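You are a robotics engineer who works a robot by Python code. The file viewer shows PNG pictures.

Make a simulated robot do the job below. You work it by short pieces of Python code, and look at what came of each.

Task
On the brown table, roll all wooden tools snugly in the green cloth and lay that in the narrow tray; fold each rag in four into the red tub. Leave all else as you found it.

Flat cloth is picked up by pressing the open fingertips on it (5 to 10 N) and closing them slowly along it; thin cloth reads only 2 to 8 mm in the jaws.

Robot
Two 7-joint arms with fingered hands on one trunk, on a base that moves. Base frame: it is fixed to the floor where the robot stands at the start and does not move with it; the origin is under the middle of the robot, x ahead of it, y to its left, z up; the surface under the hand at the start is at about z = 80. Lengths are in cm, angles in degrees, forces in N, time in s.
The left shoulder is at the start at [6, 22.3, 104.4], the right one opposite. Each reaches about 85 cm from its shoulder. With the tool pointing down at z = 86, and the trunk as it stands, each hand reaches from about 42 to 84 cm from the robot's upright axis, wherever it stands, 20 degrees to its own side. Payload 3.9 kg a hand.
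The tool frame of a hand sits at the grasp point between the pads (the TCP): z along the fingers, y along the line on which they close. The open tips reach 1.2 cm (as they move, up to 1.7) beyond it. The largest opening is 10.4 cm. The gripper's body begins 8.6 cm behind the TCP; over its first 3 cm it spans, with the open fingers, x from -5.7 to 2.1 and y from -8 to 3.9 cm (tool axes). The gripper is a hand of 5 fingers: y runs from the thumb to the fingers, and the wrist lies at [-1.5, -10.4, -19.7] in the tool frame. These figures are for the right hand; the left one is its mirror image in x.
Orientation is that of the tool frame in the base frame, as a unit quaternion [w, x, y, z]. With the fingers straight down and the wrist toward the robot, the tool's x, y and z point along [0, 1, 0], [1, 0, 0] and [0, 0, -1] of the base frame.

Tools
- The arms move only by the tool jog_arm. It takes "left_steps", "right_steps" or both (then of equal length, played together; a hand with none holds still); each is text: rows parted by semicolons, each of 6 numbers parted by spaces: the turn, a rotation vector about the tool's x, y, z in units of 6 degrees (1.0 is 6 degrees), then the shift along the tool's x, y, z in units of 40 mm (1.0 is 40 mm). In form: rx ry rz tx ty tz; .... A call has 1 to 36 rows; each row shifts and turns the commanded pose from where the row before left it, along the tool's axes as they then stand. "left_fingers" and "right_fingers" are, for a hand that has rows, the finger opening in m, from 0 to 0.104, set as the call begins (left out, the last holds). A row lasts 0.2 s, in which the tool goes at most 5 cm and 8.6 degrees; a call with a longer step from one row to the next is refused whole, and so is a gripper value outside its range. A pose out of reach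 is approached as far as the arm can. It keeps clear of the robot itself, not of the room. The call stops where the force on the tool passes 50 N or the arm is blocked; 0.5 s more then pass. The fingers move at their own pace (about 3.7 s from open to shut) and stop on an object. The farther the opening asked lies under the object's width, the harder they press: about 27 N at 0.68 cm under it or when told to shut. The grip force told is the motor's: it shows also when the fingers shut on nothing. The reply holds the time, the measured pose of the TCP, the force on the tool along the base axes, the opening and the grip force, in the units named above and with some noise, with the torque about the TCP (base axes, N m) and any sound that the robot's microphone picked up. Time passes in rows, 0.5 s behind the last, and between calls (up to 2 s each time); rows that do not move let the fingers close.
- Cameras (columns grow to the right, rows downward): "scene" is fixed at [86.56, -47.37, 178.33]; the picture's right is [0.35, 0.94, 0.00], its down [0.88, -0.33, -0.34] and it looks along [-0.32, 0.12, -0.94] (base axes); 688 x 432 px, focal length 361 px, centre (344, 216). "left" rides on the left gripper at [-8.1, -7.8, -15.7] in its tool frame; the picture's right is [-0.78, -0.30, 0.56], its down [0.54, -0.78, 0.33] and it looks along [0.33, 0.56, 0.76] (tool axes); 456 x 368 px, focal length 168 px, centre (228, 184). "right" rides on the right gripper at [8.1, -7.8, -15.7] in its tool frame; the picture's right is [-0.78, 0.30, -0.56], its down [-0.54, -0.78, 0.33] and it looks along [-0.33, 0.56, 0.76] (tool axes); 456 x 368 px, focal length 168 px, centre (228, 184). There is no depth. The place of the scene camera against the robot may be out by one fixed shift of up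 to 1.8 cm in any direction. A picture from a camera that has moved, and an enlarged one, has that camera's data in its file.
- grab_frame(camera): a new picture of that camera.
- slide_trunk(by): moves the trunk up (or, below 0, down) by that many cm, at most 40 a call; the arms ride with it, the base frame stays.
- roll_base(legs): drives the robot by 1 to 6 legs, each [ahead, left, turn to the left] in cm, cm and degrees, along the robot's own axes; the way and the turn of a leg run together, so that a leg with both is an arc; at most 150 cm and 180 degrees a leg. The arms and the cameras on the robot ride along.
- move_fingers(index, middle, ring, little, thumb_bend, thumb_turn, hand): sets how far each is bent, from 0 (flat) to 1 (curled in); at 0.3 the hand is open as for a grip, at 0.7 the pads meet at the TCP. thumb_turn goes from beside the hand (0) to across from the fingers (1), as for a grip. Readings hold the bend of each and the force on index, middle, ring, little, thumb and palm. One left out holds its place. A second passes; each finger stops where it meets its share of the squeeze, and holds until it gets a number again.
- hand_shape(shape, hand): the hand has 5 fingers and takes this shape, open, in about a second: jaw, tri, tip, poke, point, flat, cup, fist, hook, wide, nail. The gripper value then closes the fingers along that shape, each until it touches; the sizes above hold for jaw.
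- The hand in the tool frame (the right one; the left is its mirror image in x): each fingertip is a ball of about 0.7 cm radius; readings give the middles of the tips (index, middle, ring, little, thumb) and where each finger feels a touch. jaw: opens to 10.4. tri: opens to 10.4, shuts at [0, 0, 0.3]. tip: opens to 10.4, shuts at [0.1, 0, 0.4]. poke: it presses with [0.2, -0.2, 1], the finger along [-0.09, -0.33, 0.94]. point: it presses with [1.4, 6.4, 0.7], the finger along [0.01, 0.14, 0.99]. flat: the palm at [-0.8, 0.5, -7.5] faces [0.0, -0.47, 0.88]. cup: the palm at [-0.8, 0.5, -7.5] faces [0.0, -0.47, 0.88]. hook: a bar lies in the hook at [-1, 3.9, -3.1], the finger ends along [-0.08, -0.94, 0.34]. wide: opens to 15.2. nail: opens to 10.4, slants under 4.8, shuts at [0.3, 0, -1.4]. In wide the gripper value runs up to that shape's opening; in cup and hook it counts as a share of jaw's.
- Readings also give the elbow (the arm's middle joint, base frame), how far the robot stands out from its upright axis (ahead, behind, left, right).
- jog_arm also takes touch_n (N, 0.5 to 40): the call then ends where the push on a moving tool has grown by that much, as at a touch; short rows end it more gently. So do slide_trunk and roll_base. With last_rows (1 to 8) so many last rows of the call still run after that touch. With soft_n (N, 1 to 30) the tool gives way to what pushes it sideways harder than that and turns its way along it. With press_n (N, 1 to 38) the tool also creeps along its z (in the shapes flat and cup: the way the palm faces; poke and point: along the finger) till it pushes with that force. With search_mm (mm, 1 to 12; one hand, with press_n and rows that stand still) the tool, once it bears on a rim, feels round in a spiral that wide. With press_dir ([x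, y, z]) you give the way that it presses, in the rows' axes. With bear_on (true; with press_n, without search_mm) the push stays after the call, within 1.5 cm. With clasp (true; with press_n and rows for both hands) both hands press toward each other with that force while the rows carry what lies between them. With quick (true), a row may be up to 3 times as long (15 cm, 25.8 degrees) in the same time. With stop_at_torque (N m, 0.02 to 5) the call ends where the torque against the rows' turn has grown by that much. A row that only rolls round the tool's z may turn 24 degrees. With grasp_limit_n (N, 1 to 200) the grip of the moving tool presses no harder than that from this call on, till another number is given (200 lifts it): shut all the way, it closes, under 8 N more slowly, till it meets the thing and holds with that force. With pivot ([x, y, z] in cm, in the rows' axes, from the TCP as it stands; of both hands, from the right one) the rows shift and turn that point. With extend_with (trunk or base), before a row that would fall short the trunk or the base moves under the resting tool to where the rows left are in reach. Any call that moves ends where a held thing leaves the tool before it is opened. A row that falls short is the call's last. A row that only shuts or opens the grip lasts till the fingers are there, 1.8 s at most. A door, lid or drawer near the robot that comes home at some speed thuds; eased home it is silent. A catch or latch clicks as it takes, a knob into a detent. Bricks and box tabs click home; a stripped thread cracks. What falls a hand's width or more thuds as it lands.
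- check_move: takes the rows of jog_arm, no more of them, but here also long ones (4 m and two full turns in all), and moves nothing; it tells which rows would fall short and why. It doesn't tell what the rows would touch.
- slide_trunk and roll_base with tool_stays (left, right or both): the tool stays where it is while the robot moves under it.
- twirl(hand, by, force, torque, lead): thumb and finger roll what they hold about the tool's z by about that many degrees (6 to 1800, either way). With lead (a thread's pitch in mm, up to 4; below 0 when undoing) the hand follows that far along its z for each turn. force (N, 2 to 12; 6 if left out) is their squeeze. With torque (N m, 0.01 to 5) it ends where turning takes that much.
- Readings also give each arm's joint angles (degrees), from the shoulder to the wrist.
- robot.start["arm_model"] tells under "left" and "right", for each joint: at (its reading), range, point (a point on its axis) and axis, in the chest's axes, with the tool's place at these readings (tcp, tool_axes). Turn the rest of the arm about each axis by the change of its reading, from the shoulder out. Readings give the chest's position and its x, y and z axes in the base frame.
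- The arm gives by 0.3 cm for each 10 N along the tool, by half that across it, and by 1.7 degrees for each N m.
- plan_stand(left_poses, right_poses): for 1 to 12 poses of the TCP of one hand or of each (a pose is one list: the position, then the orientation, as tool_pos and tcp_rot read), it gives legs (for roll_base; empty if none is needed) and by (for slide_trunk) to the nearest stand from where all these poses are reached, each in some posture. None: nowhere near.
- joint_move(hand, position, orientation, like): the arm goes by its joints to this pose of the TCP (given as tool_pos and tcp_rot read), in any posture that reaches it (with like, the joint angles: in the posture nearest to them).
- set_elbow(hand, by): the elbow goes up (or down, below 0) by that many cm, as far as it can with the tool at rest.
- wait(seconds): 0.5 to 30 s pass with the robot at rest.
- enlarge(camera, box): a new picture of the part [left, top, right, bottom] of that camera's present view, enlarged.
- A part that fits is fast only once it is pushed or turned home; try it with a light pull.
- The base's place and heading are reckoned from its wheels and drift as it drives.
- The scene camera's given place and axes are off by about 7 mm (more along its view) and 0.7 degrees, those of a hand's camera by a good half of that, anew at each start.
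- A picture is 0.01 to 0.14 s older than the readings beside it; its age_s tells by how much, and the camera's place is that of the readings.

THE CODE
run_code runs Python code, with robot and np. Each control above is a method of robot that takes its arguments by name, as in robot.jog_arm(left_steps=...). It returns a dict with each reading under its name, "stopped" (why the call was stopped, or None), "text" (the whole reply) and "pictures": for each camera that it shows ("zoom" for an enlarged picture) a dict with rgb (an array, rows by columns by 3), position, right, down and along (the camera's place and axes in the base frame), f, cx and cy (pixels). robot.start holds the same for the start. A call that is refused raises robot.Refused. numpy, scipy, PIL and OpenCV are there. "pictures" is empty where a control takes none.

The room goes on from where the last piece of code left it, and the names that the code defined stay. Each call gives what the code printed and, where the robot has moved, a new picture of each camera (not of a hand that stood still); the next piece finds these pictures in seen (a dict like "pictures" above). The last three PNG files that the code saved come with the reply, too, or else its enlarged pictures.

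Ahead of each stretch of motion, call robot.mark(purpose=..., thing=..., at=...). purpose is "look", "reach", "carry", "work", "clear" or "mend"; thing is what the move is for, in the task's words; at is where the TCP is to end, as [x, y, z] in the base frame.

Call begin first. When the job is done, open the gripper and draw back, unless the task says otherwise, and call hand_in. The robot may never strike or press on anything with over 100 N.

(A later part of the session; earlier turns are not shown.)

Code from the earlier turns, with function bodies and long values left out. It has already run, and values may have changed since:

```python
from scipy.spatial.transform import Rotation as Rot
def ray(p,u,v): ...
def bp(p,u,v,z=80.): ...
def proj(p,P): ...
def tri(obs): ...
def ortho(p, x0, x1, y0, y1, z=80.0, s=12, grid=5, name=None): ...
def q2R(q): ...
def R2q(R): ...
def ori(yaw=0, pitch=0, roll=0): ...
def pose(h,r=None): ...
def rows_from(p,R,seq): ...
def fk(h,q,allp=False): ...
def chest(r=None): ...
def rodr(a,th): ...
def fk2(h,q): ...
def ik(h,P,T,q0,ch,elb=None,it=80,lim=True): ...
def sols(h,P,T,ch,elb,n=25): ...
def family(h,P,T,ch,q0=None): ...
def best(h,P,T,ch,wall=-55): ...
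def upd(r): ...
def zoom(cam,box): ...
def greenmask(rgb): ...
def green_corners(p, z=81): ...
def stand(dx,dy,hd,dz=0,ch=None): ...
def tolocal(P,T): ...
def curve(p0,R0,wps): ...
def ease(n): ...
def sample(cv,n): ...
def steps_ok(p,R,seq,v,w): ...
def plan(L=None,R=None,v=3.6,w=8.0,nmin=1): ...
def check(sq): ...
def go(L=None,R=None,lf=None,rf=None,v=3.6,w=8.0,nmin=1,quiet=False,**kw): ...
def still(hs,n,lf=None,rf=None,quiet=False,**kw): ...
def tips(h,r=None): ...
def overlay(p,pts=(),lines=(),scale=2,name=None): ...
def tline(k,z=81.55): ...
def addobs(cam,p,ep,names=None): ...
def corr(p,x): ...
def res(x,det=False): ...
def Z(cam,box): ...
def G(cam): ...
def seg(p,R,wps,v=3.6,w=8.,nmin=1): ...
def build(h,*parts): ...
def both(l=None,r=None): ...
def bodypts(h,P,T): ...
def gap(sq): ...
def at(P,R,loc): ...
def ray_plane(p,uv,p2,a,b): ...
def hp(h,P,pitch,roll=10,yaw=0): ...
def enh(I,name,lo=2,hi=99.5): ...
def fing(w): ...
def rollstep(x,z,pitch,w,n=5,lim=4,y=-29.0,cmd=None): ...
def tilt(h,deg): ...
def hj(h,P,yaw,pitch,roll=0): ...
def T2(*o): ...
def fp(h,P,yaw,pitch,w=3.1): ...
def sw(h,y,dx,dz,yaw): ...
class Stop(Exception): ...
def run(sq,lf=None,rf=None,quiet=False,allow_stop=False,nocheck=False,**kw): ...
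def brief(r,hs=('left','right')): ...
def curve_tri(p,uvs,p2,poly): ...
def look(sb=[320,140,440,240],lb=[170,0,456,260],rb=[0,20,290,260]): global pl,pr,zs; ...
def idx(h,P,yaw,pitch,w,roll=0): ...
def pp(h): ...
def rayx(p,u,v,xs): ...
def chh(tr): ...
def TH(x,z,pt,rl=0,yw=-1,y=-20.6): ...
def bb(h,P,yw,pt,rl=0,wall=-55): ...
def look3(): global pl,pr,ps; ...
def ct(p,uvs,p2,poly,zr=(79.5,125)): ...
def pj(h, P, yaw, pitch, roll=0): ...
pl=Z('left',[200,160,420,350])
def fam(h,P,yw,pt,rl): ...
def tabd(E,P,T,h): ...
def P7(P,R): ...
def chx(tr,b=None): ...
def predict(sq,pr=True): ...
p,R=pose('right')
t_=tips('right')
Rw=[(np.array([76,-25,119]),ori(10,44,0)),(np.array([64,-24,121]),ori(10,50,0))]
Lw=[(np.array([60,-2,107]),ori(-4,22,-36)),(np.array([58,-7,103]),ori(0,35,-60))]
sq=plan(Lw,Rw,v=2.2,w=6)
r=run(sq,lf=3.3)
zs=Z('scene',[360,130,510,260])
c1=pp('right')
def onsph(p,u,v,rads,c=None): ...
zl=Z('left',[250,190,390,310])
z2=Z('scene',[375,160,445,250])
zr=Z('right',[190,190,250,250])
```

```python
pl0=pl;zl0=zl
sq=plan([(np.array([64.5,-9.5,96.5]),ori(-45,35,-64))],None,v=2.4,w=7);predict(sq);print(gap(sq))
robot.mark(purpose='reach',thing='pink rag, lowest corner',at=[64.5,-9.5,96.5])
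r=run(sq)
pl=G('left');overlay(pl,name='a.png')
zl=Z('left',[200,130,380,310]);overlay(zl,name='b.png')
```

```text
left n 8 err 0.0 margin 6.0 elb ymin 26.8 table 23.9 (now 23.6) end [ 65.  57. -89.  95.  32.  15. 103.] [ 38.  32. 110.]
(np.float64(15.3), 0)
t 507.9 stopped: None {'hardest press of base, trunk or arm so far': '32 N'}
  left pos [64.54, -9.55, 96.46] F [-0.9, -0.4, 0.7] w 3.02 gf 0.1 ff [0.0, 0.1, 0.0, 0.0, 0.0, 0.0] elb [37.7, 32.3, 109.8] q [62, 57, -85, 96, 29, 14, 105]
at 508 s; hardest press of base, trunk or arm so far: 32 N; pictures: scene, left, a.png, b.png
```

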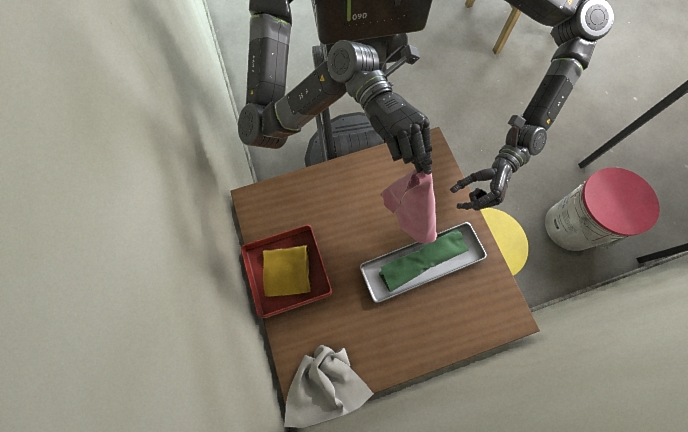

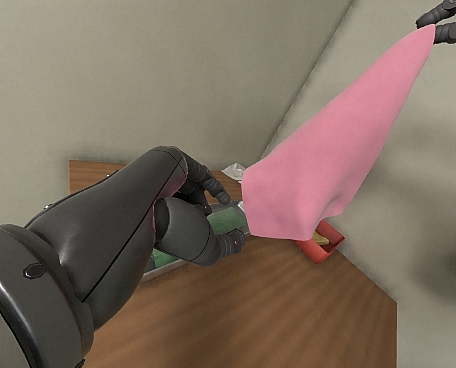

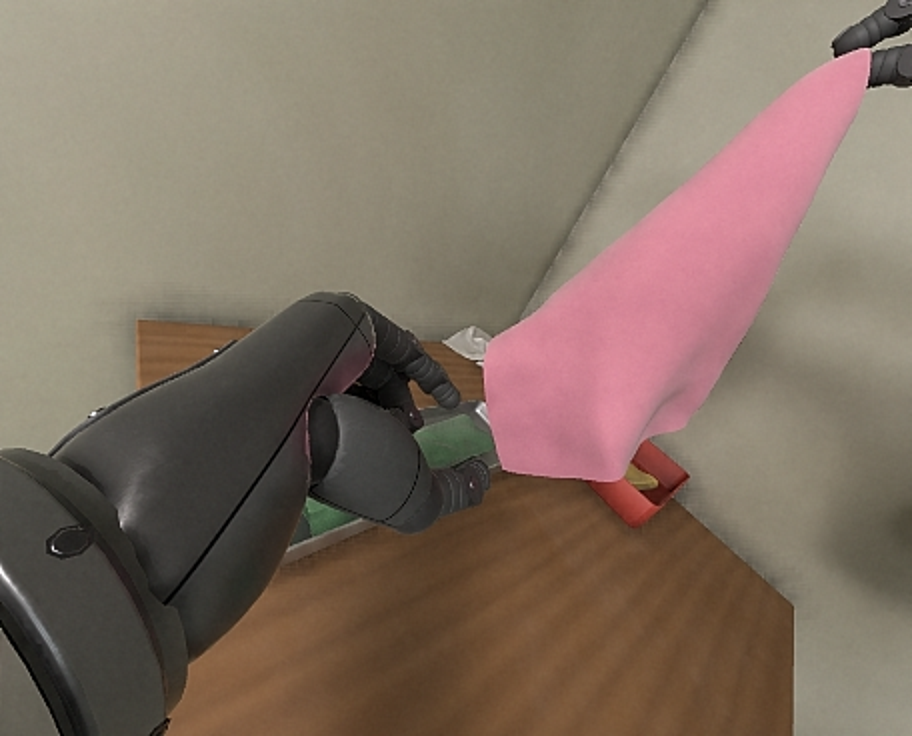

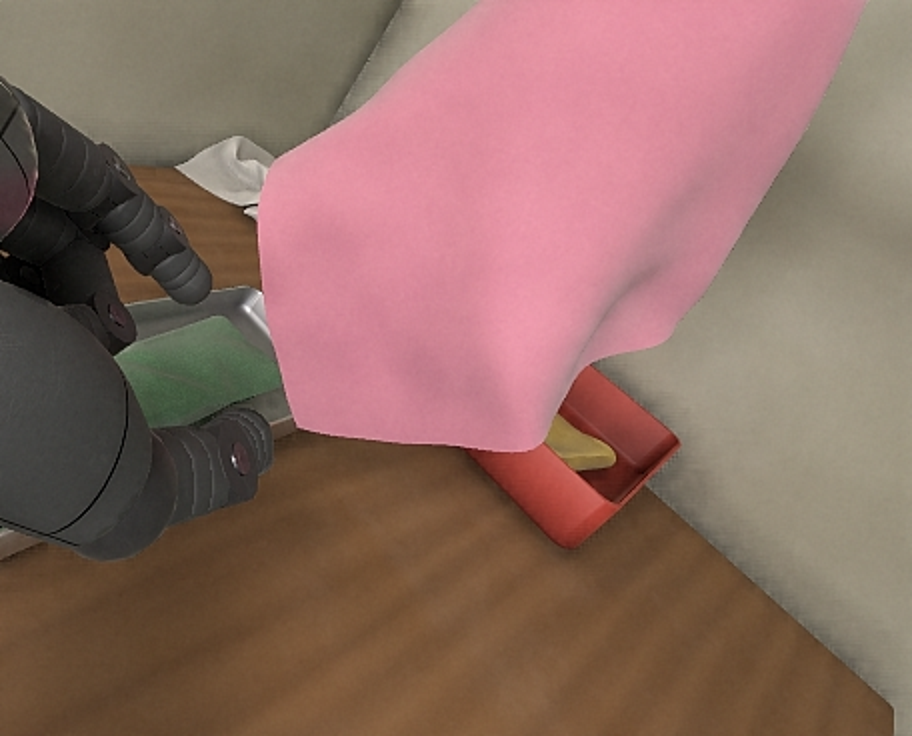

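```python
print('C',T2((zl,297,428),(zl0,132,465)))
print('eB',ct(zl,[(285,380),(270,320),(259,250),(262,195),(272,163)],zl0,[(132,465),(128,400),(127,320),(140,250),(160,195),(185,160),(260,110)],zr=(85,110)))
print('eD',ct(zl,[(350,436),(420,444),(480,449),(530,450)],zl0,[(132,465),(190,505),(260,545),(330,575),(400,568),(520,550)],zr=(85,110)))
```

```text
C ([64.8, -19.18, 89.76], [0.09, 0.09])
eB [([66.1, -18.5, 91.3], 0), ([67.8, -17.9, 93.1], 0), ([70.0, -18.0, 94.9], 0), ([71.7, -18.7, 96.4], 0), ([72.9, -20.0, 97.3], 0)]
eD [([62.5, -17.8, 92.3], 0), ([60.9, -19.4, 93.3], 0), ([59.4, -19.8, 94.6], 0), ([58.3, -20.2, 95.7], 0)]
at 508 s; hardest press of base, trunk or arm so far: 32 N; pictures: none, as the robot has not moved
```

```python
ch=chest()
Rw=[pj('right',[67,-23,124.5],75,48,0)]
Lw=[(np.array([62.5,-9,95.5]),ori(-42,35,-78))]
sq=plan(Lw,Rw,v=2.4,w=6);predict(sq);print(gap(sq))
c0=pp('right');pl1=pl;zl1=zl
robot.mark(purpose='reach',thing='pink rag, lowest corner',at=[63,-19.5,95.6])
r=run(sq)
pl=G('left');overlay(pl,name='a.png')
zl=Z('left',[200,130,380,310]);overlay(zl,name='b.png')
zs=Z('scene',[370,140,490,250]);overlay(zs,name='c.png')
Y=Rot.from_euler('z',65,degrees=True).as_matrix();Cp=pp('right')+Y@(np.array([64.8,-19.18,89.76])-c0);print(Cp,proj(zl,Cp)*2)
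```

```text
left n 13 err 0.0 margin 47.0 elb ymin 32.5 table 23.4 (now 25.7) end [ 51.  57. -77.  97.  38.  17. 104.] [ 36.  33. 107.]
right n 13 err 0.0 margin 25.0 elb ymin -54.0 table 24.4 (now 24.2) end [ 78.  17. -31.  61. 114. -72. -49.] [ 38. -48. 114.]
(np.float64(25.8), 0)
t 511.5 stopped: None {'hardest press of base, trunk or arm so far': '32 N'}
  left pos [62.49, -9.0, 95.5] F [-1.0, 0.4, 0.9] w 3.02 gf 0.0 ff [0.0, 0.0, 0.1, 0.0, 0.0, 0.0] elb [35.6, 32.9, 107.3] q [52, 58, -79, 97, 37, 18, 105]
  right pos [66.92, -23.16, 125.2] F [-1.0, -0.2, -0.5] w 0.0 gf 5.5 ff [0.0, 0.1, 0.0, 0.0, 0.0, 0.0] elb [37.9, -48.1, 113.4] q [78, 16, -30, 62, 112, -73, -48]
[ 62.93582373 -20.56266224  93.73467249] [351.87752474 363.04774787]
at 512 s; hardest press of base, trunk or arm so far: 32 N; pictures: scene, right, left, a.png, b.png, c.png
```

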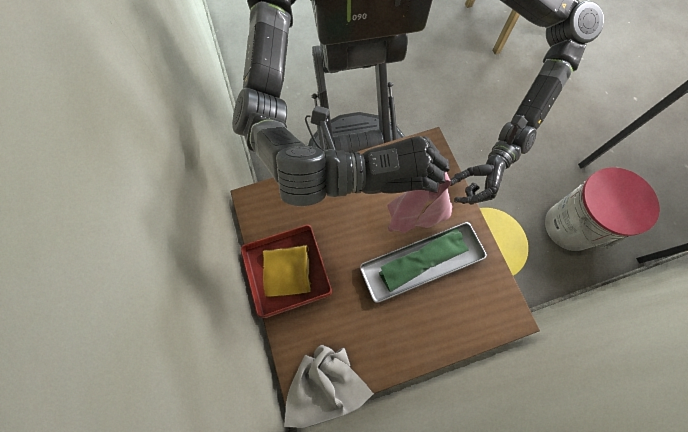

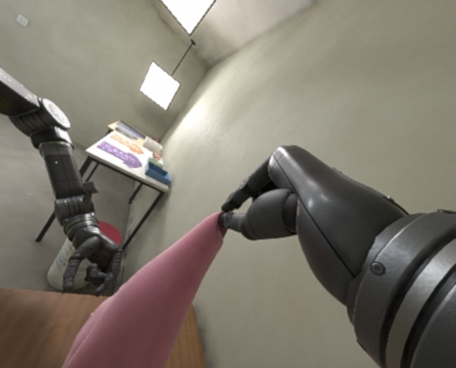

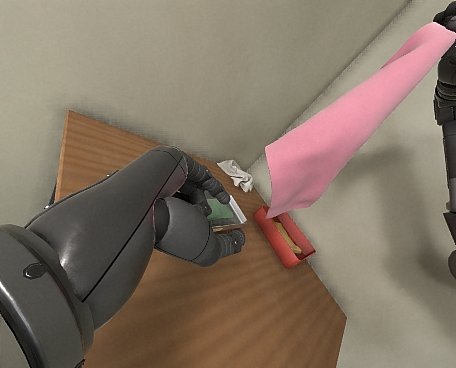

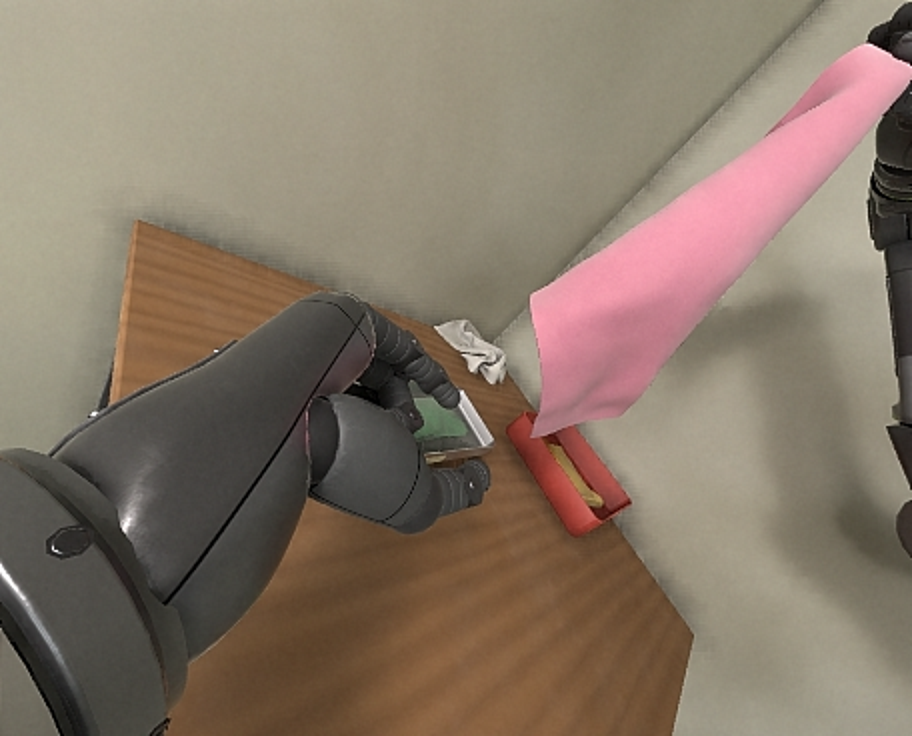

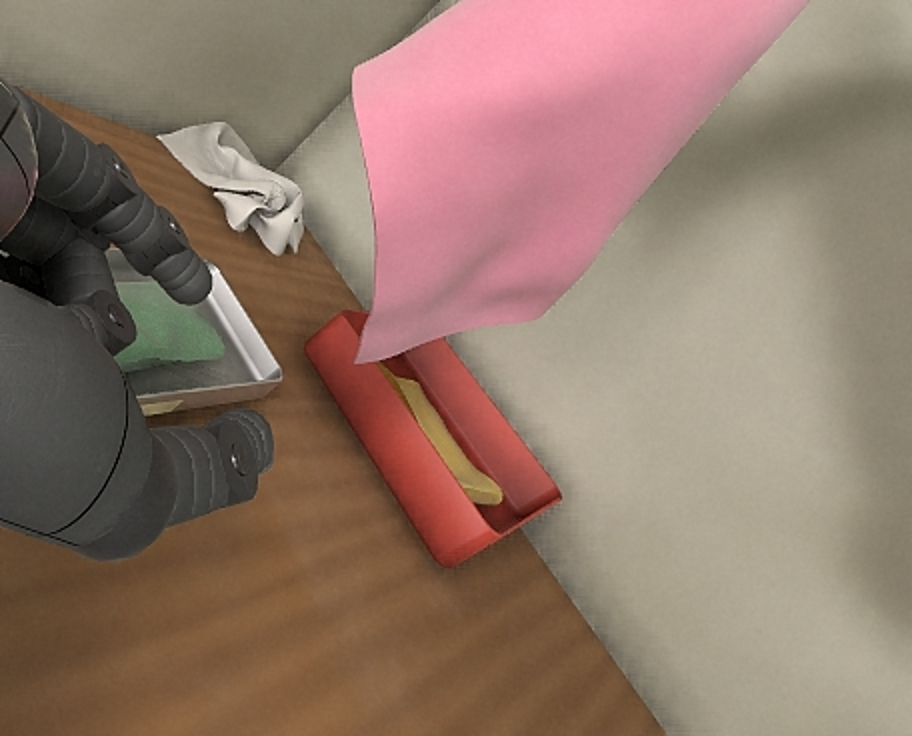

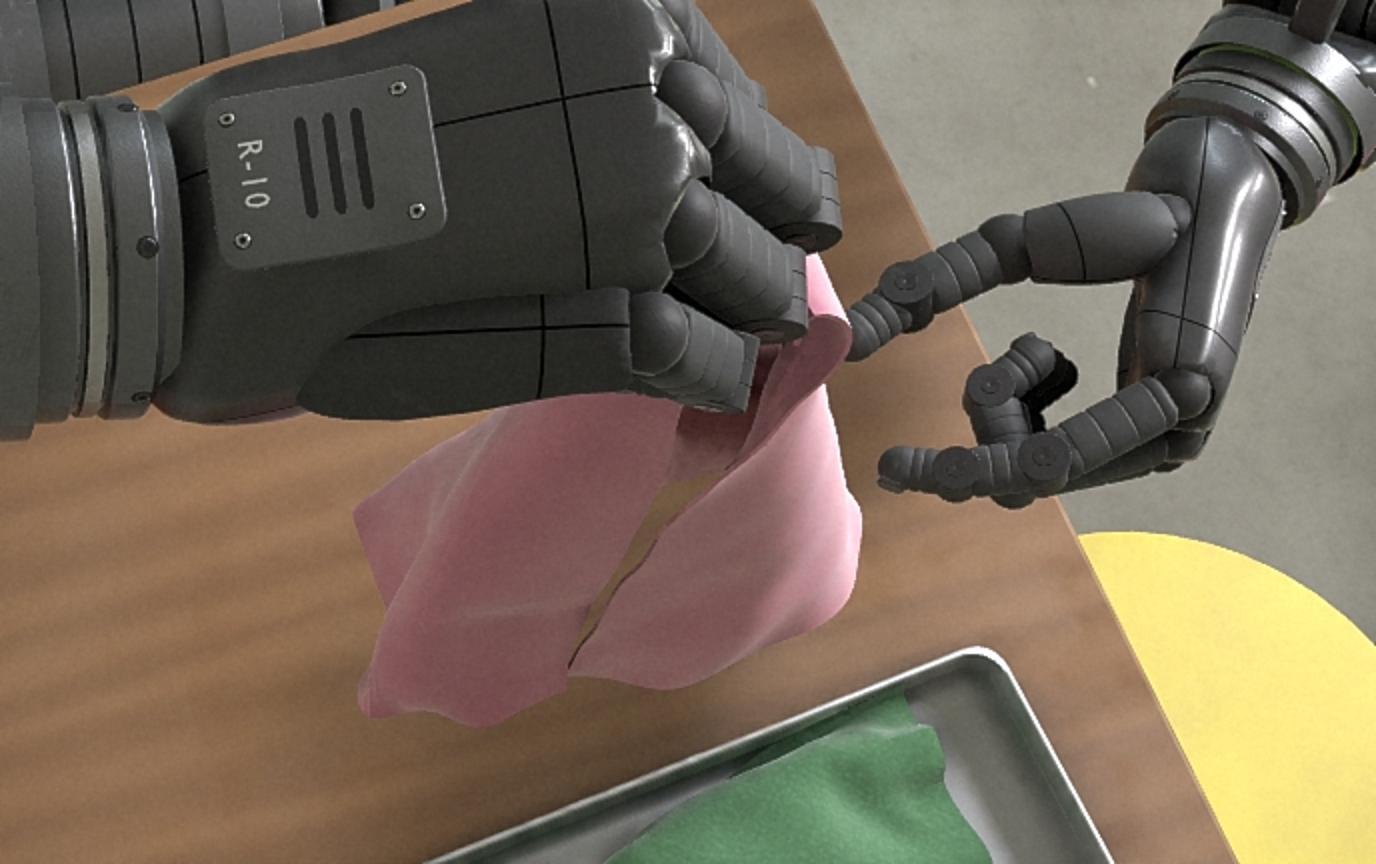

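```python
Rl=ori(-48,35,-80)
Pt=at([62.4,-20.4,96.0],Rl,[-.1,0,.4])
r=go(L=[(Pt,Rl)],v=2.0)
p,R=pose('left');print(tips('left').round(1))
zl=Z('left',[180,150,300,270]);overlay(zl,[(p+R@np.array([-.1,0,.4]),.7)],name='a.png')
```

```text
t 515.9 stopped: None {'hardest press of base, trunk or arm so far': '32 N'}
  left pos [62.56, -19.99, 96.02] F [-0.8, 0.5, 1.1] w 3.02 gf 0.0 ff [0.0, 0.0, 0.0, 0.1, 0.0, 0.0] elb [40.6, 26.0, 104.7] q [56, 43, -81, 91, 37, 12, 106]
[[ 64.7 -21.   96.2]
 [ 63.3 -15.2  95.9]
 [ 63.4 -14.2  94.4]
 [ 63.7 -13.4  93.2]
 [ 60.2 -19.7  95.7]]
at 516 s; hardest press of base, trunk or arm so far: 32 N; pictures: scene, left, a.png
```

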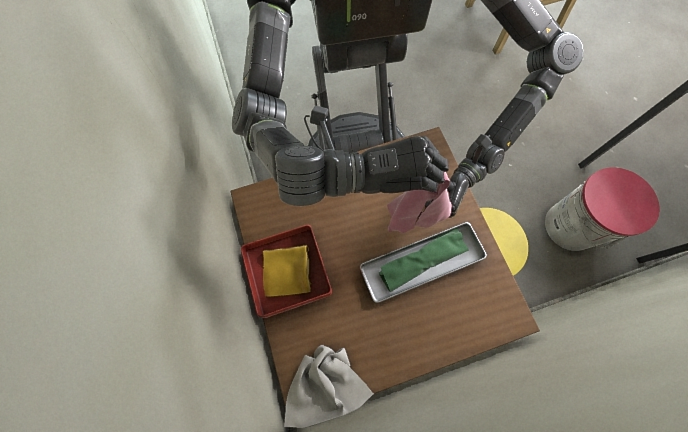

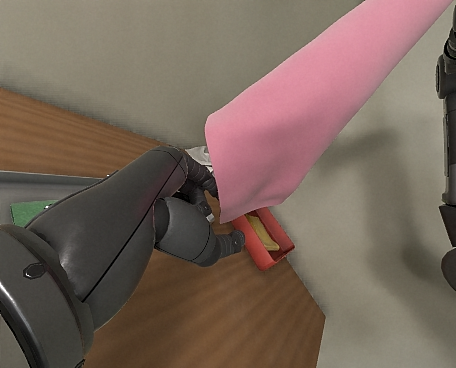

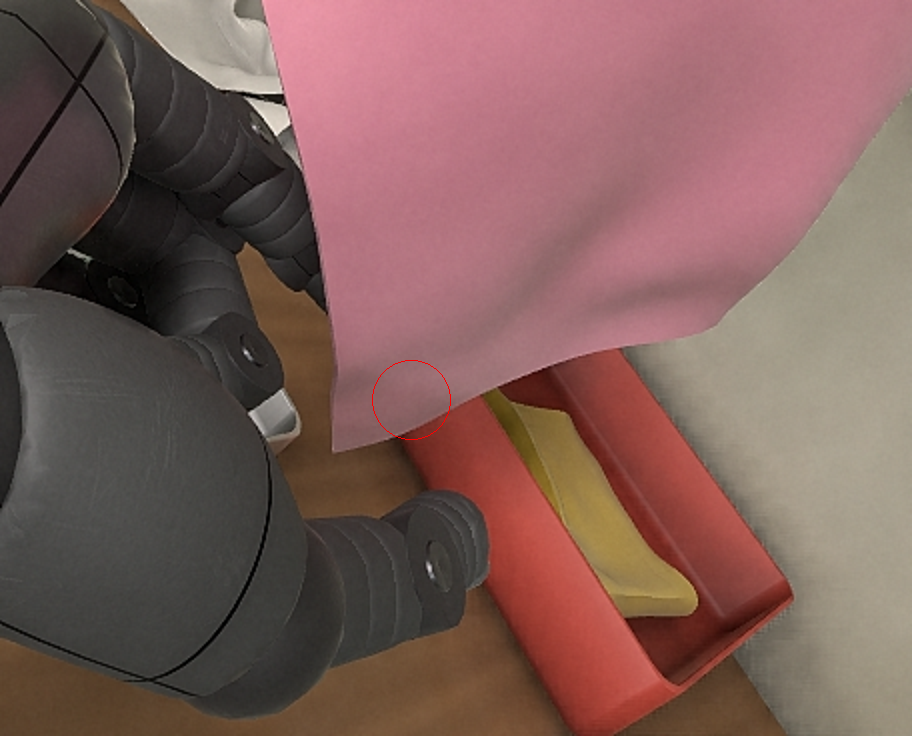

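```python
Cc=np.array(T2((zl,333,451),(pl,532,437))[0]);print(Cc,T2((zl,333,451),(pl,532,437))[1])
eD=ct(zl,[(390,436),(450,407),(520,375)],pl,[(532,437),(560,427),(590,419),(620,416)],zr=(90,105));print(eD)
eB=ct(zl,[(336,380),(327,300),(313,220)],pl,[(532,437),(540,410),(542,380),(538,340),(530,298)],zr=(90,105));print(eB)
X=p+R@np.array([-.1,0,.4])
for e in (eD,eB):
    u=np.array(e[1][0])-Cc;u/=np.linalg.norm(u);print(u.round(2),((X-Cc)@u).round(2))
```

```text
[ 62.77 -20.45  94.  ] [0.03, 0.03]
[([60.9, -15.8, 98.1], 0), ([61.7, -19.6, 97.1], 0), ([63.2, -26.9, 95.2], 0)]
[([63.2, -19.1, 95.7], 0), ([63.6, -17.4, 97.4], 0), ([64.1, -16.2, 98.6], 0)]
[-0.32  0.25  0.92] 2.0
[0.18 0.66 0.73] 1.49
at 516 s; hardest press of base, trunk or arm so far: 32 N; pictures: none, as the robot has not moved
```

```python
p,R=pose('left')
r=run({'left':build('left',([(p+np.array([0.15,.1,.3]),R)],dict(nmin=2)),7)},lf=0,grasp_limit_n=12)
t_=tips('left');print(t_.round(2),np.linalg.norm(t_[0]-t_[4]))
zl=Z('left',[180,150,300,270]);overlay(zl,name='a.png')
```

```text
t 518.2 stopped: None {'hardest press of base, trunk or arm so far': '32 N'}
  left pos [62.72, -19.86, 96.28] F [-1.0, 0.1, 1.0] w 0.0 gf 11.7 ff [0.0, 0.0, 0.1, 0.0, 0.1, 0.1] elb [40.7, 26.1, 105.0] q [57, 43, -81, 92, 37, 12, 106]
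[[ 62.99 -20.32  96.48]
 [ 63.51 -14.58  96.19]
 [ 63.66 -13.55  94.62]
 [ 63.96 -12.84  93.67]
 [ 61.86 -20.04  96.05]] 1.2397580409095952
at 518 s; hardest press of base, trunk or arm so far: 32 N; pictures: scene, left, a.png
```

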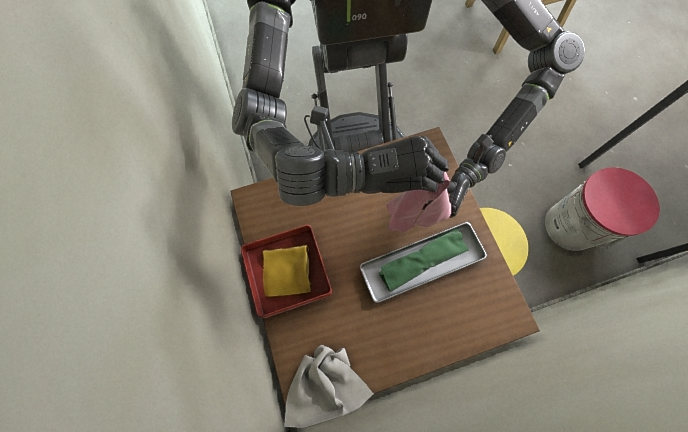

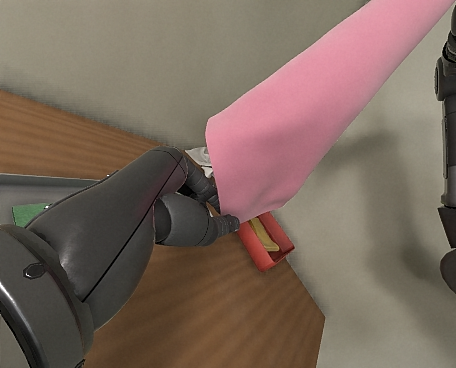

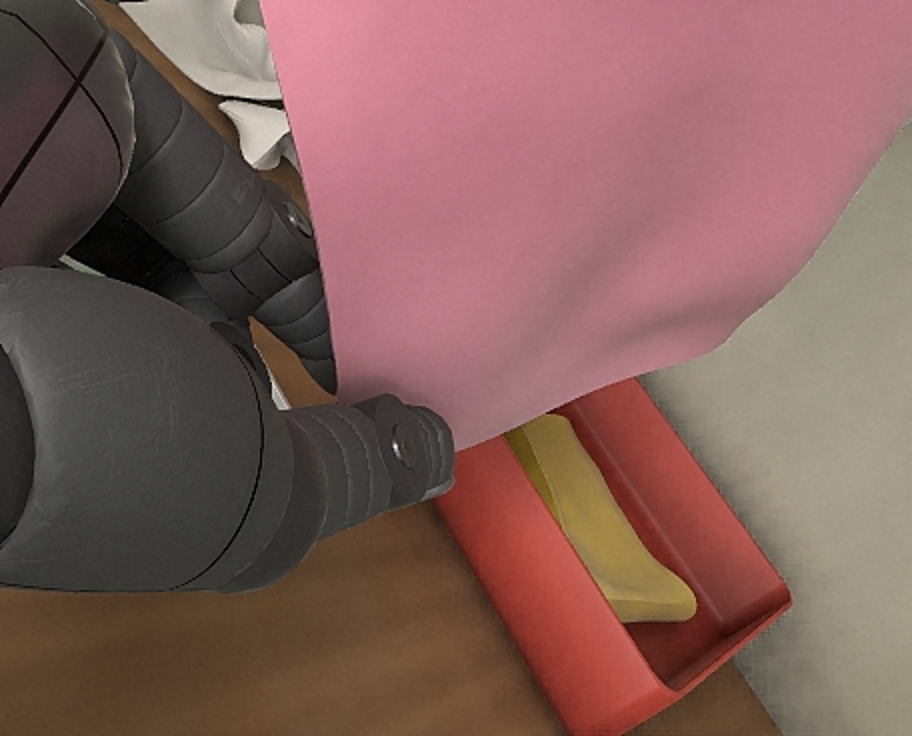

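```python
ch=chest()
Lw=[pj('left',[63,-8.5,101.5],-40,38,-52),pj('left',[63,-5,112],-30,42,-22),pj('left',[63,-9,121],-20,45,0)]
Rw=[pj('right',[65,-27.5,120],45,45,8),pj('right',[63.5,-31,111],15,40,32),pj('right',[62,-28,103],0,35,60)]
sq=plan(Lw,Rw,v=2.8,w=7);predict(sq);print(gap(sq),check(sq))
print([round(float(np.linalg.norm(a[0]-b[0])),1) for a,b in zip(sq['left'],sq['right'])])
```

```text
left n 18 err 0.0 margin 12.0 elb ymin 27.1 table 19.8 (now 19.0) end [ 88.  48. -65. 131.  26. -78.  69.] [ 43.  28. 118.]
right n 18 err 0.0 margin 26.0 elb ymin -58.4 table 19.0 (now 33.4) end [ 22.  24. -22. 118.  20. -44.  74.] [ 19. -49.  91.]
(np.float64(20.2), 17) every row is in reach
[29.1, 28.6, 28.1, 27.8, 27.6, 27.3, 26.8, 26.5, 26.3, 26.3, 26.5, 26.6, 26.7, 26.6, 26.5, 26.5, 26.7, 26.9]
at 519 s; hardest press of base, trunk or arm so far: 32 N; pictures: scene
```

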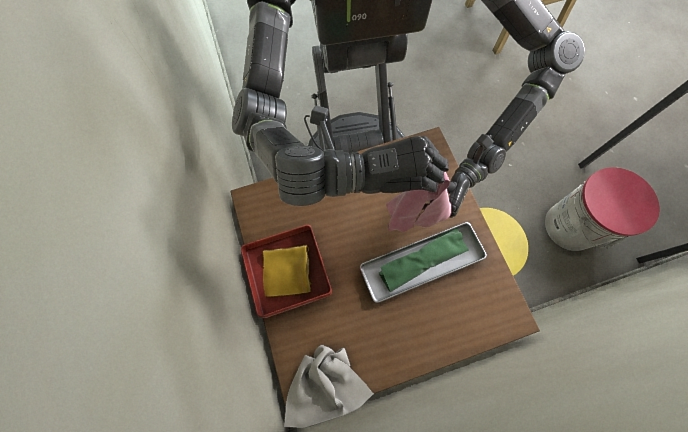

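```python
robot.mark(purpose='work',thing='pink rag: hang it from the left hand by its corner',at=[63,-9,121])
r=upd(robot.set_elbow(hand='right',by=-5));brief(r,['right'])
sq=plan(Lw,Rw,v=2.8,w=7);predict(sq)
r=run(sq)
r=still(['right'],5,rf=3.2)
look3();zs=Z('scene',[380,110,540,250]);overlay(zs,name='c.png')
```

```text
t 519.9 stopped: None {'right hand out of reach, approached as far as the arm can': 'row 1', 'hardest press of base, trunk or arm so far': '32 N'}
  right pos [66.89, -23.25, 125.21] F [-0.8, -0.8, -0.3] w 0.0 gf 5.4 ff [0.1, 0.0, 0.0, 0.1, 0.0, 0.0] elb [38.6, -45.5, 112.1] q [75, 11, -18, 62, 101, -79, -46]
left n 18 err 0.0 margin 12.0 elb ymin 27.1 table 19.8 (now 19.0) end [ 87.  48. -65. 131.  25. -78.  69.] [ 43.  28. 118.]
right n 18 err 0.0 margin 26.0 elb ymin -52.7 table 17.5 (now 32.1) end [ 17.   9. -11. 118.  25. -50.  54.] [ 18. -41.  89.]
t 524.7 stopped: None {'hardest press of base, trunk or arm so far': '32 N'}
  left pos [62.86, -8.85, 121.72] F [0.4, -0.1, -0.3] w 0.0 gf 11.7 ff [0.1, 0.0, 0.1, 0.0, 0.0, 0.1] elb [43.0, 28.3, 118.4] q [87, 49, -65, 131, 26, -78, 69]
  right pos [61.99, -28.59, 103.34] F [-0.4, 0.0, -0.8] w 0.0 gf 5.4 ff [0.0, 0.0, 0.0, 0.1, 0.0, 0.0] elb [18.3, -42.6, 89.0] q [18, 11, -13, 118, 24, -50, 57]
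t 526.8 stopped: None {'hardest press of base, trunk or arm so far': '32 N'}
  right pos [62.0, -28.58, 103.34] F [-0.4, -0.2, -0.8] w 3.08 gf 0.1 ff [0.0, 0.0, 0.1, 0.1, 0.1, 0.0] elb [18.3, -42.6, 88.9] q [18, 11, -13, 118, 24, -50, 57]
at 527 s; hardest press of base, trunk or arm so far: 32 N; pictures: scene, right, left, a.png, b.png, c.png
```

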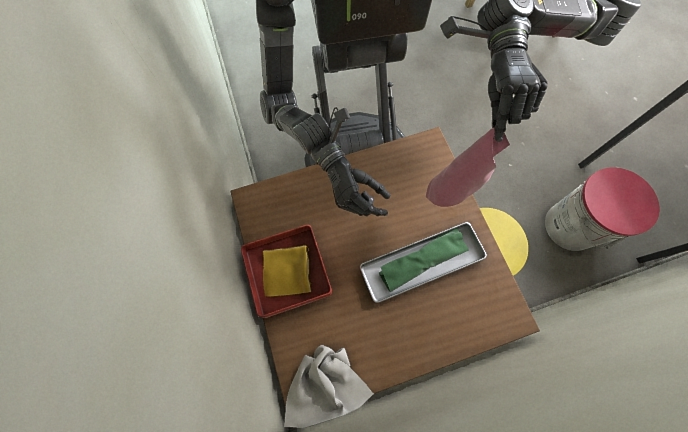

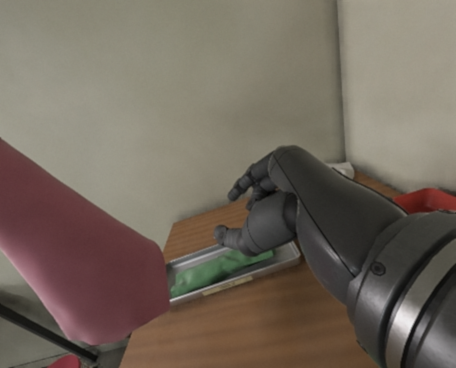

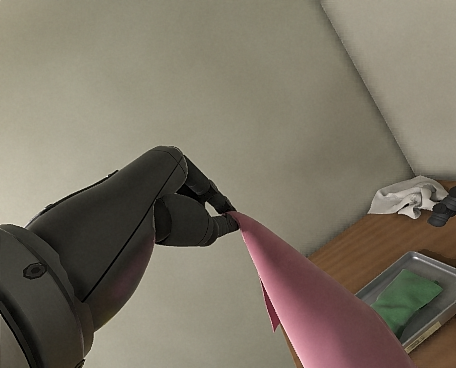

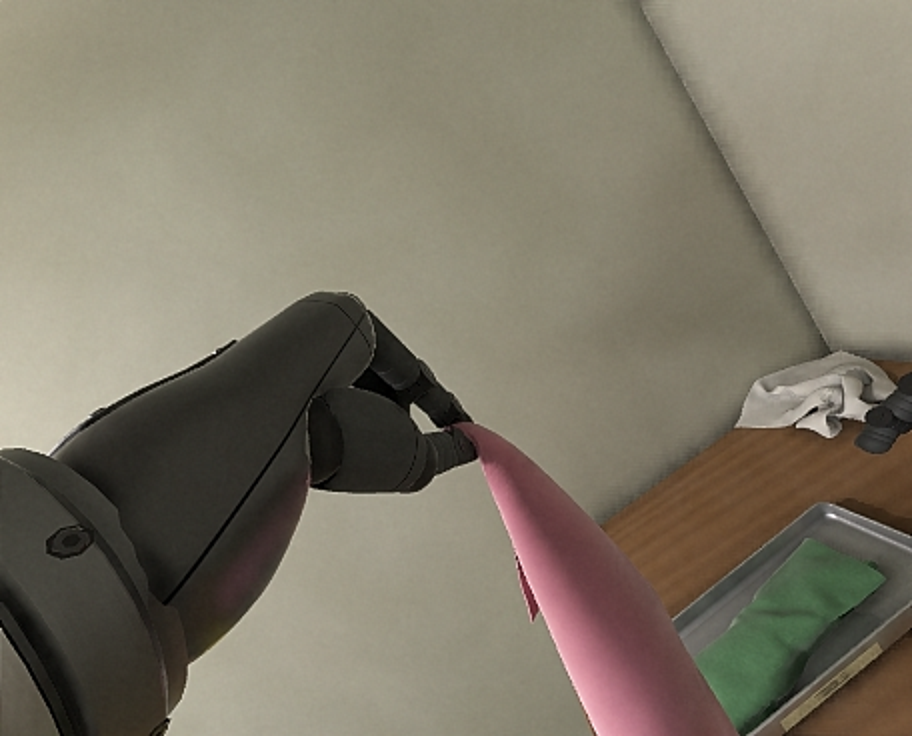

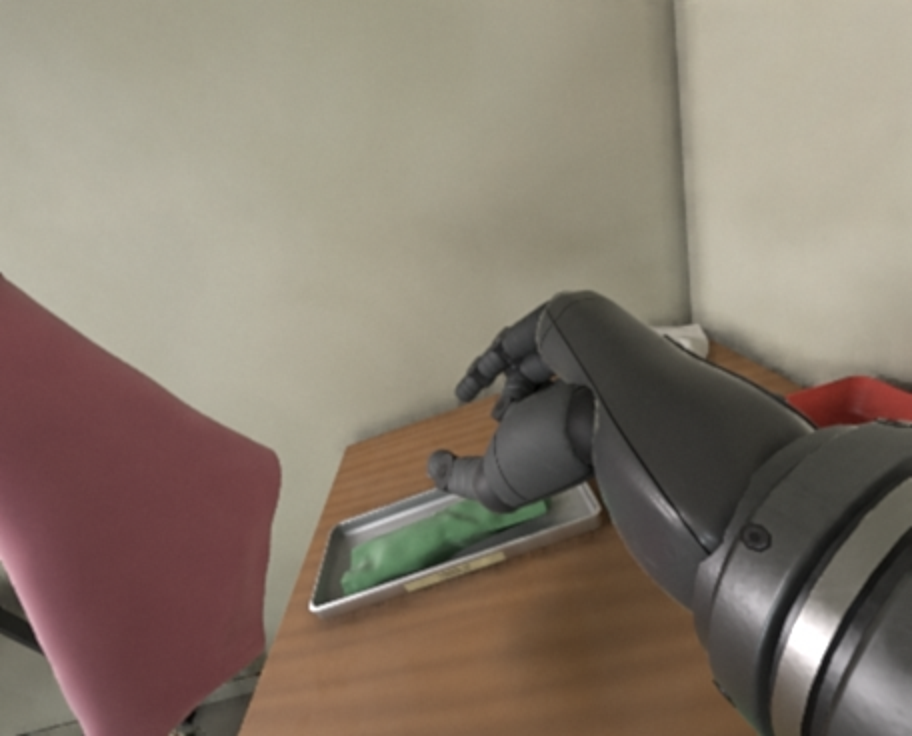

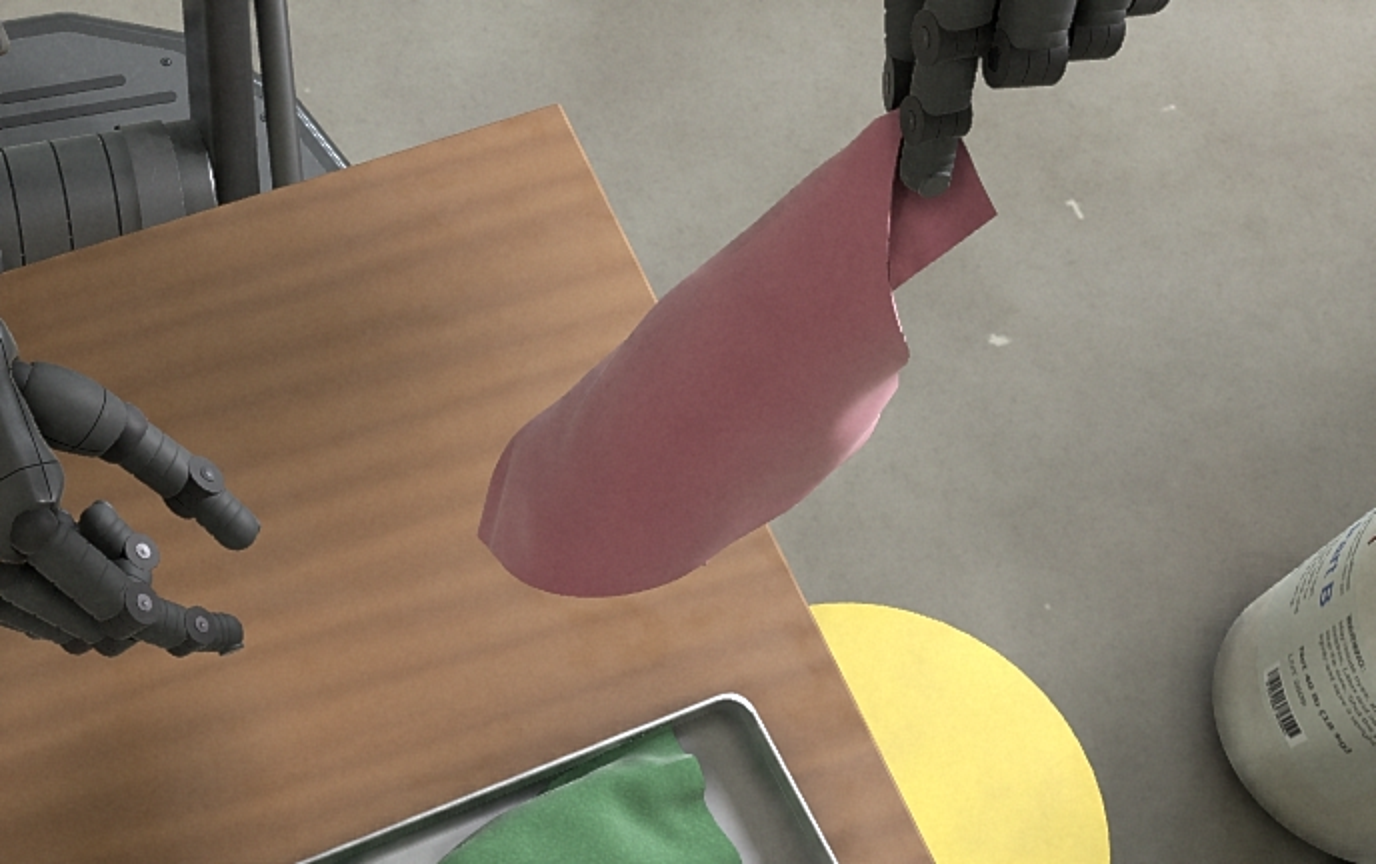

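```python
ch=chest()
cL=pp('left')
print('D',onsph(zs,997,213,(21,22,23),cL),'B',onsph(zs,908,357,(21,22,23),cL))
for P in ([55,-12,116],[52,-12,116],[56,-6,118]):
  for o in ((-120,20,0),(-150,10,0),(-170,0,0),(-170,0,20),(-190,0,20)):
    print(P,o,[(a,b) for a,b,c in fam('left',P,*o)])
for o in ((40,35,62),(65,35,62),(80,35,55)):
    print(o,[(a,b,c) for a,b,c in fam('right',[55,-15,96],*o) if c[1]>-56][:4])
```

```text
D [[58.9, 3.6, 104.7], [58.6, 4.2, 103.9], [58.3, 4.7, 103.1]] B [[62.1, -0.5, 101.8], [61.9, -0.0, 100.9], [61.6, 0.5, 100.1]]
[55, -12, 116] (-120, 20, 0) [(30, 6), (45, 16), (60, 24), (75, 24), (90, 12)]
[55, -12, 116] (-150, 10, 0) [(75, 5), (90, 10), (105, 6)]
[55, -12, 116] (-170, 0, 0) [(105, 4), (120, 6)]
[55, -12, 116] (-170, 0, 20) [(60, 2), (75, 9), (90, 15), (105, 10)]
[55, -12, 116] (-190, 0, 20) [(90, 1), (105, 5), (120, 2)]
[52, -12, 116] (-120, 20, 0) [(30, 8), (45, 18), (60, 27), (75, 25), (90, 12)]
[52, -12, 116] (-150, 10, 0) [(60, 2), (75, 9), (90, 15), (105, 5)]
[52, -12, 116] (-170, 0, 0) [(90, 3), (105, 9), (120, 5)]
[52, -12, 116] (-170, 0, 20) [(60, 5), (75, 12), (90, 19), (105, 9)]
[52, -12, 116] (-190, 0, 20) [(90, 5), (105, 10), (120, 1)]
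[56, -6, 118] (-120, 20, 0) [(30, 2), (45, 10), (60, 18), (75, 20), (90, 8)]
[56, -6, 118] (-150, 10, 0) [(90, 4), (105, 5)]
[56, -6, 118] (-170, 0, 0) [(105, 0), (120, 3)]
[56, -6, 118] (-170, 0, 20) [(75, 3), (90, 9), (105, 8)]
[56, -6, 118] (-190, 0, 20) [(105, 0), (120, 2)]
(40, 35, 62) [(0, 20, [18, -35, 88]), (15, 31, [18, -41, 89]), (30, 41, [19, -46, 91]), (45, 41, [21, -51, 94])]
(65, 35, 62) [(0, 19, [26, -35, 92]), (15, 28, [26, -40, 92]), (30, 37, [27, -45, 94]), (45, 44, [28, -49, 97])]
(80, 35, 55) [(0, 15, [31, -35, 95]), (15, 24, [31, -39, 96]), (30, 32, [31, -43, 97]), (45, 38, [32, -46, 99])]
at 527 s; hardest press of base, trunk or arm so far: 32 N; pictures: none, as the robot has not moved
```

```python
print(T2((zs,997,213),(pl,534,621)),cL)
pl=G('left');pr=G('right');overlay(pr,name='b.png')
zl=Z('left',[200,190,380,368]);overlay(zl,name='a.png')
z2=Z('scene',[420,115,520,215]);overlay(z2,name='c.png')
print(proj(zs,cL)*2,proj(zs,cL-[0,0,22])*2,proj(zs,cL-[0,0,31])*2)
```

```text
([61.68, -4.16, 112.32], [2.08, 2.08]) [ 63.0026144   -8.90788392 121.00280798]
[927.71614407 167.18230333] [696.8136058 476.4161342] [631.65449752 563.67979454]
at 530 s; hardest press of base, trunk or arm so far: 32 N; pictures: b.png, a.png, c.png
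```

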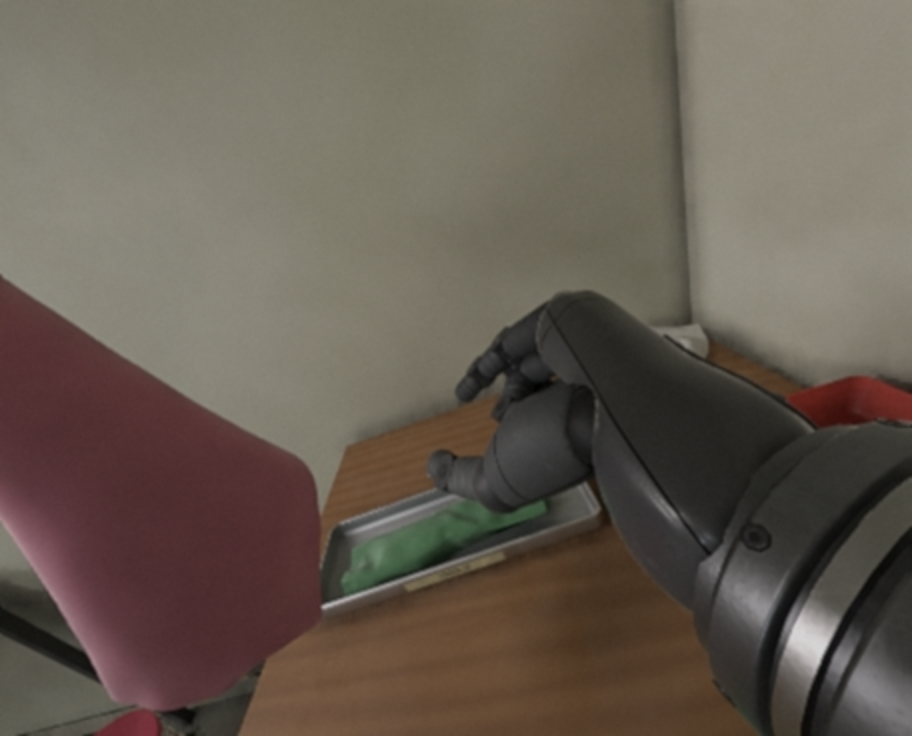

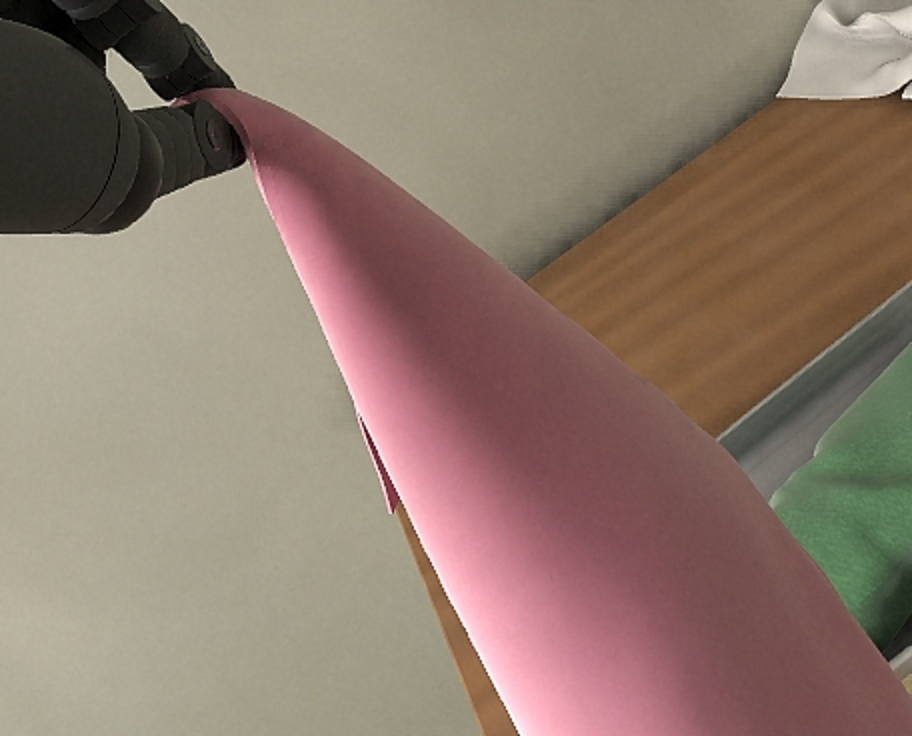

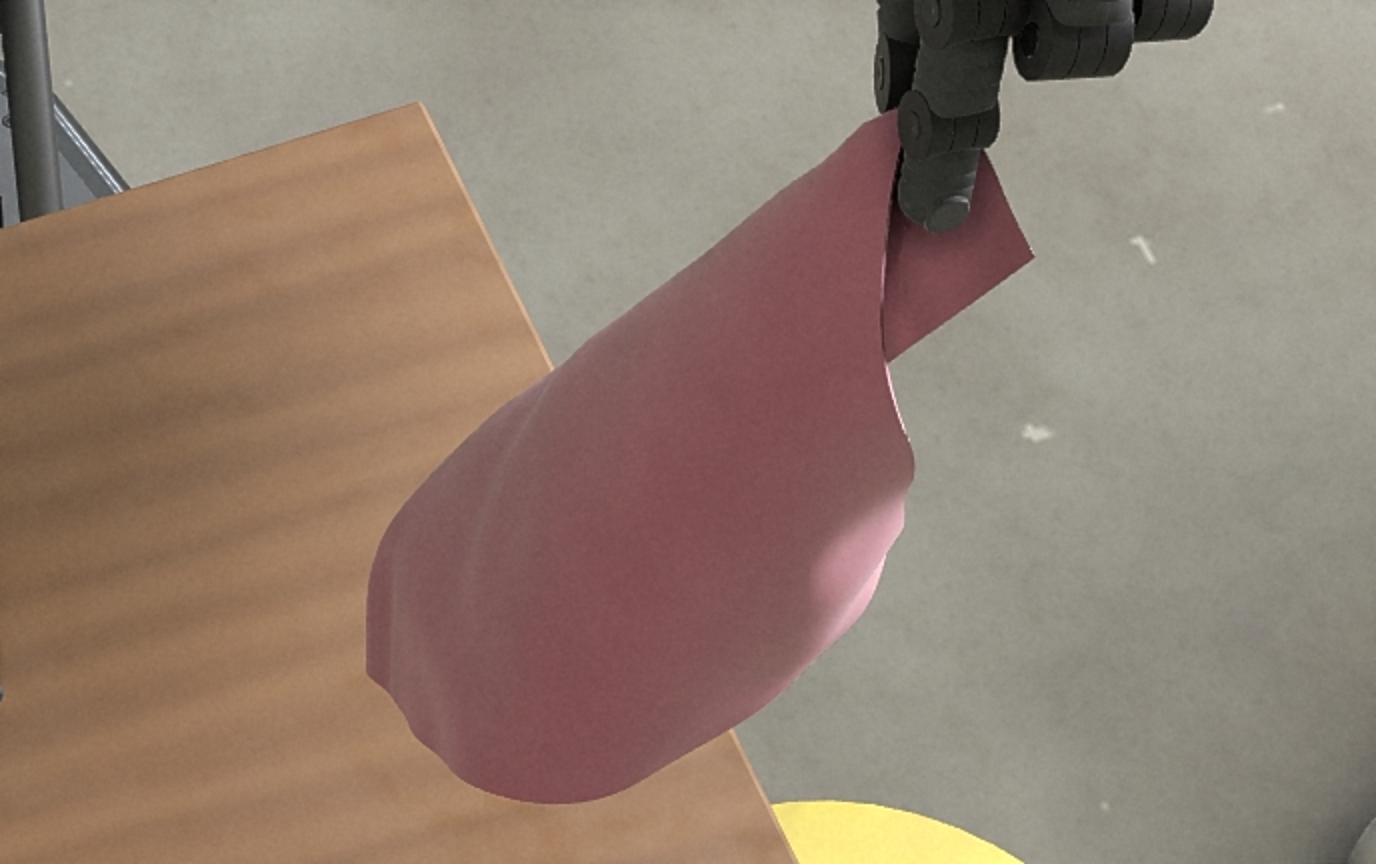

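```python
print('tipL',onsph(zl,392,513,(12,16,20,22),cL))
print('edge',ct(z2,[(882,280),(888,365),(912,450),(903,525),(880,590)],zl,[(358,412),(392,513)],zr=(90,121)))
o,d=ray(zl,196,256.5);d=d/np.linalg.norm(d)
for t in range(22,42,2):
    P=o+d*t;print(t,P.round(1),round(float(np.linalg.norm(P-cL)),1),(proj(z2,P)*2).round())
print('lobe',T2((z2,368,672),(pr,322,618)),T2((z2,560,803),(pr,305,465)))
```

```text
tipL [[62.1, -6.0, 109.4], [65.6, -5.0, 105.7], [68.7, -4.1, 102.5], [70.2, -3.7, 100.9]]
edge [([61.6, -6.2, 113.6], 41), ([63.1, -6.2, 112.1], 25), ([64.8, -5.8, 110.6], 22), ([66.1, -6.1, 109.1], 1), ([66.3, -5.0, 104.9], 6)]
22 [ 60.1  -6.6 111.5] 10.2 [806. 277.]
24 [ 61.5  -6.2 110.1] 11.3 [825. 348.]
26 [ 62.8  -5.8 108.7] 12.7 [843. 417.]
28 [ 64.2  -5.4 107.2] 14.2 [861. 485.]
30 [ 65.5  -5.  105.8] 15.9 [879. 551.]
32 [ 66.9  -4.7 104.4] 17.6 [896. 615.]
34 [ 68.2  -4.3 103. ] 19.3 [913. 678.]
36 [ 69.6  -3.9 101.6] 21.1 [929. 739.]
38 [ 70.9  -3.5 100.1] 23.0 [945. 799.]
40 [72.3 -3.1 98.7] 24.8 [960. 857.]
lobe ([60.23, -13.75, 92.69], [0.41, 0.41]) ([67.91, -13.95, 100.38], [0.71, 0.71])
at 530 s; hardest press of base, trunk or arm so far: 32 N; pictures: none, as the robot has not moved
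```

```python
ch=chest()
Lw=[pj('left',[59,-10,119.5],-70,32,6),pj('left',[55,-11,118],-122,18,13),pj('left',[53,-12,117],-172,6,20)]
Rw=[(np.array([57,-30,98]),ori(45,35,62))]
sq=plan(Lw,Rw,v=2.8,w=7);predict(sq);print(gap(sq),check(sq))
```

```text
left n 24 err 0.0 margin 2.0 elb ymin 16.1 table 43.4 (now 45.1) end [  93.   25.  -60.   74.  134. -113.  -98.] [ 48.  16. 121.]
right n 24 err 0.0 margin 26.0 elb ymin -53.0 table 17.6 (now 17.6) end [ 28.  29. -18.  89. 106. -61.  -3.] [ 20. -52.  95.]
(np.float64(21.0), 0) every row is in reach
at 532 s; hardest press of base, trunk or arm so far: 32 N; pictures: scene
```

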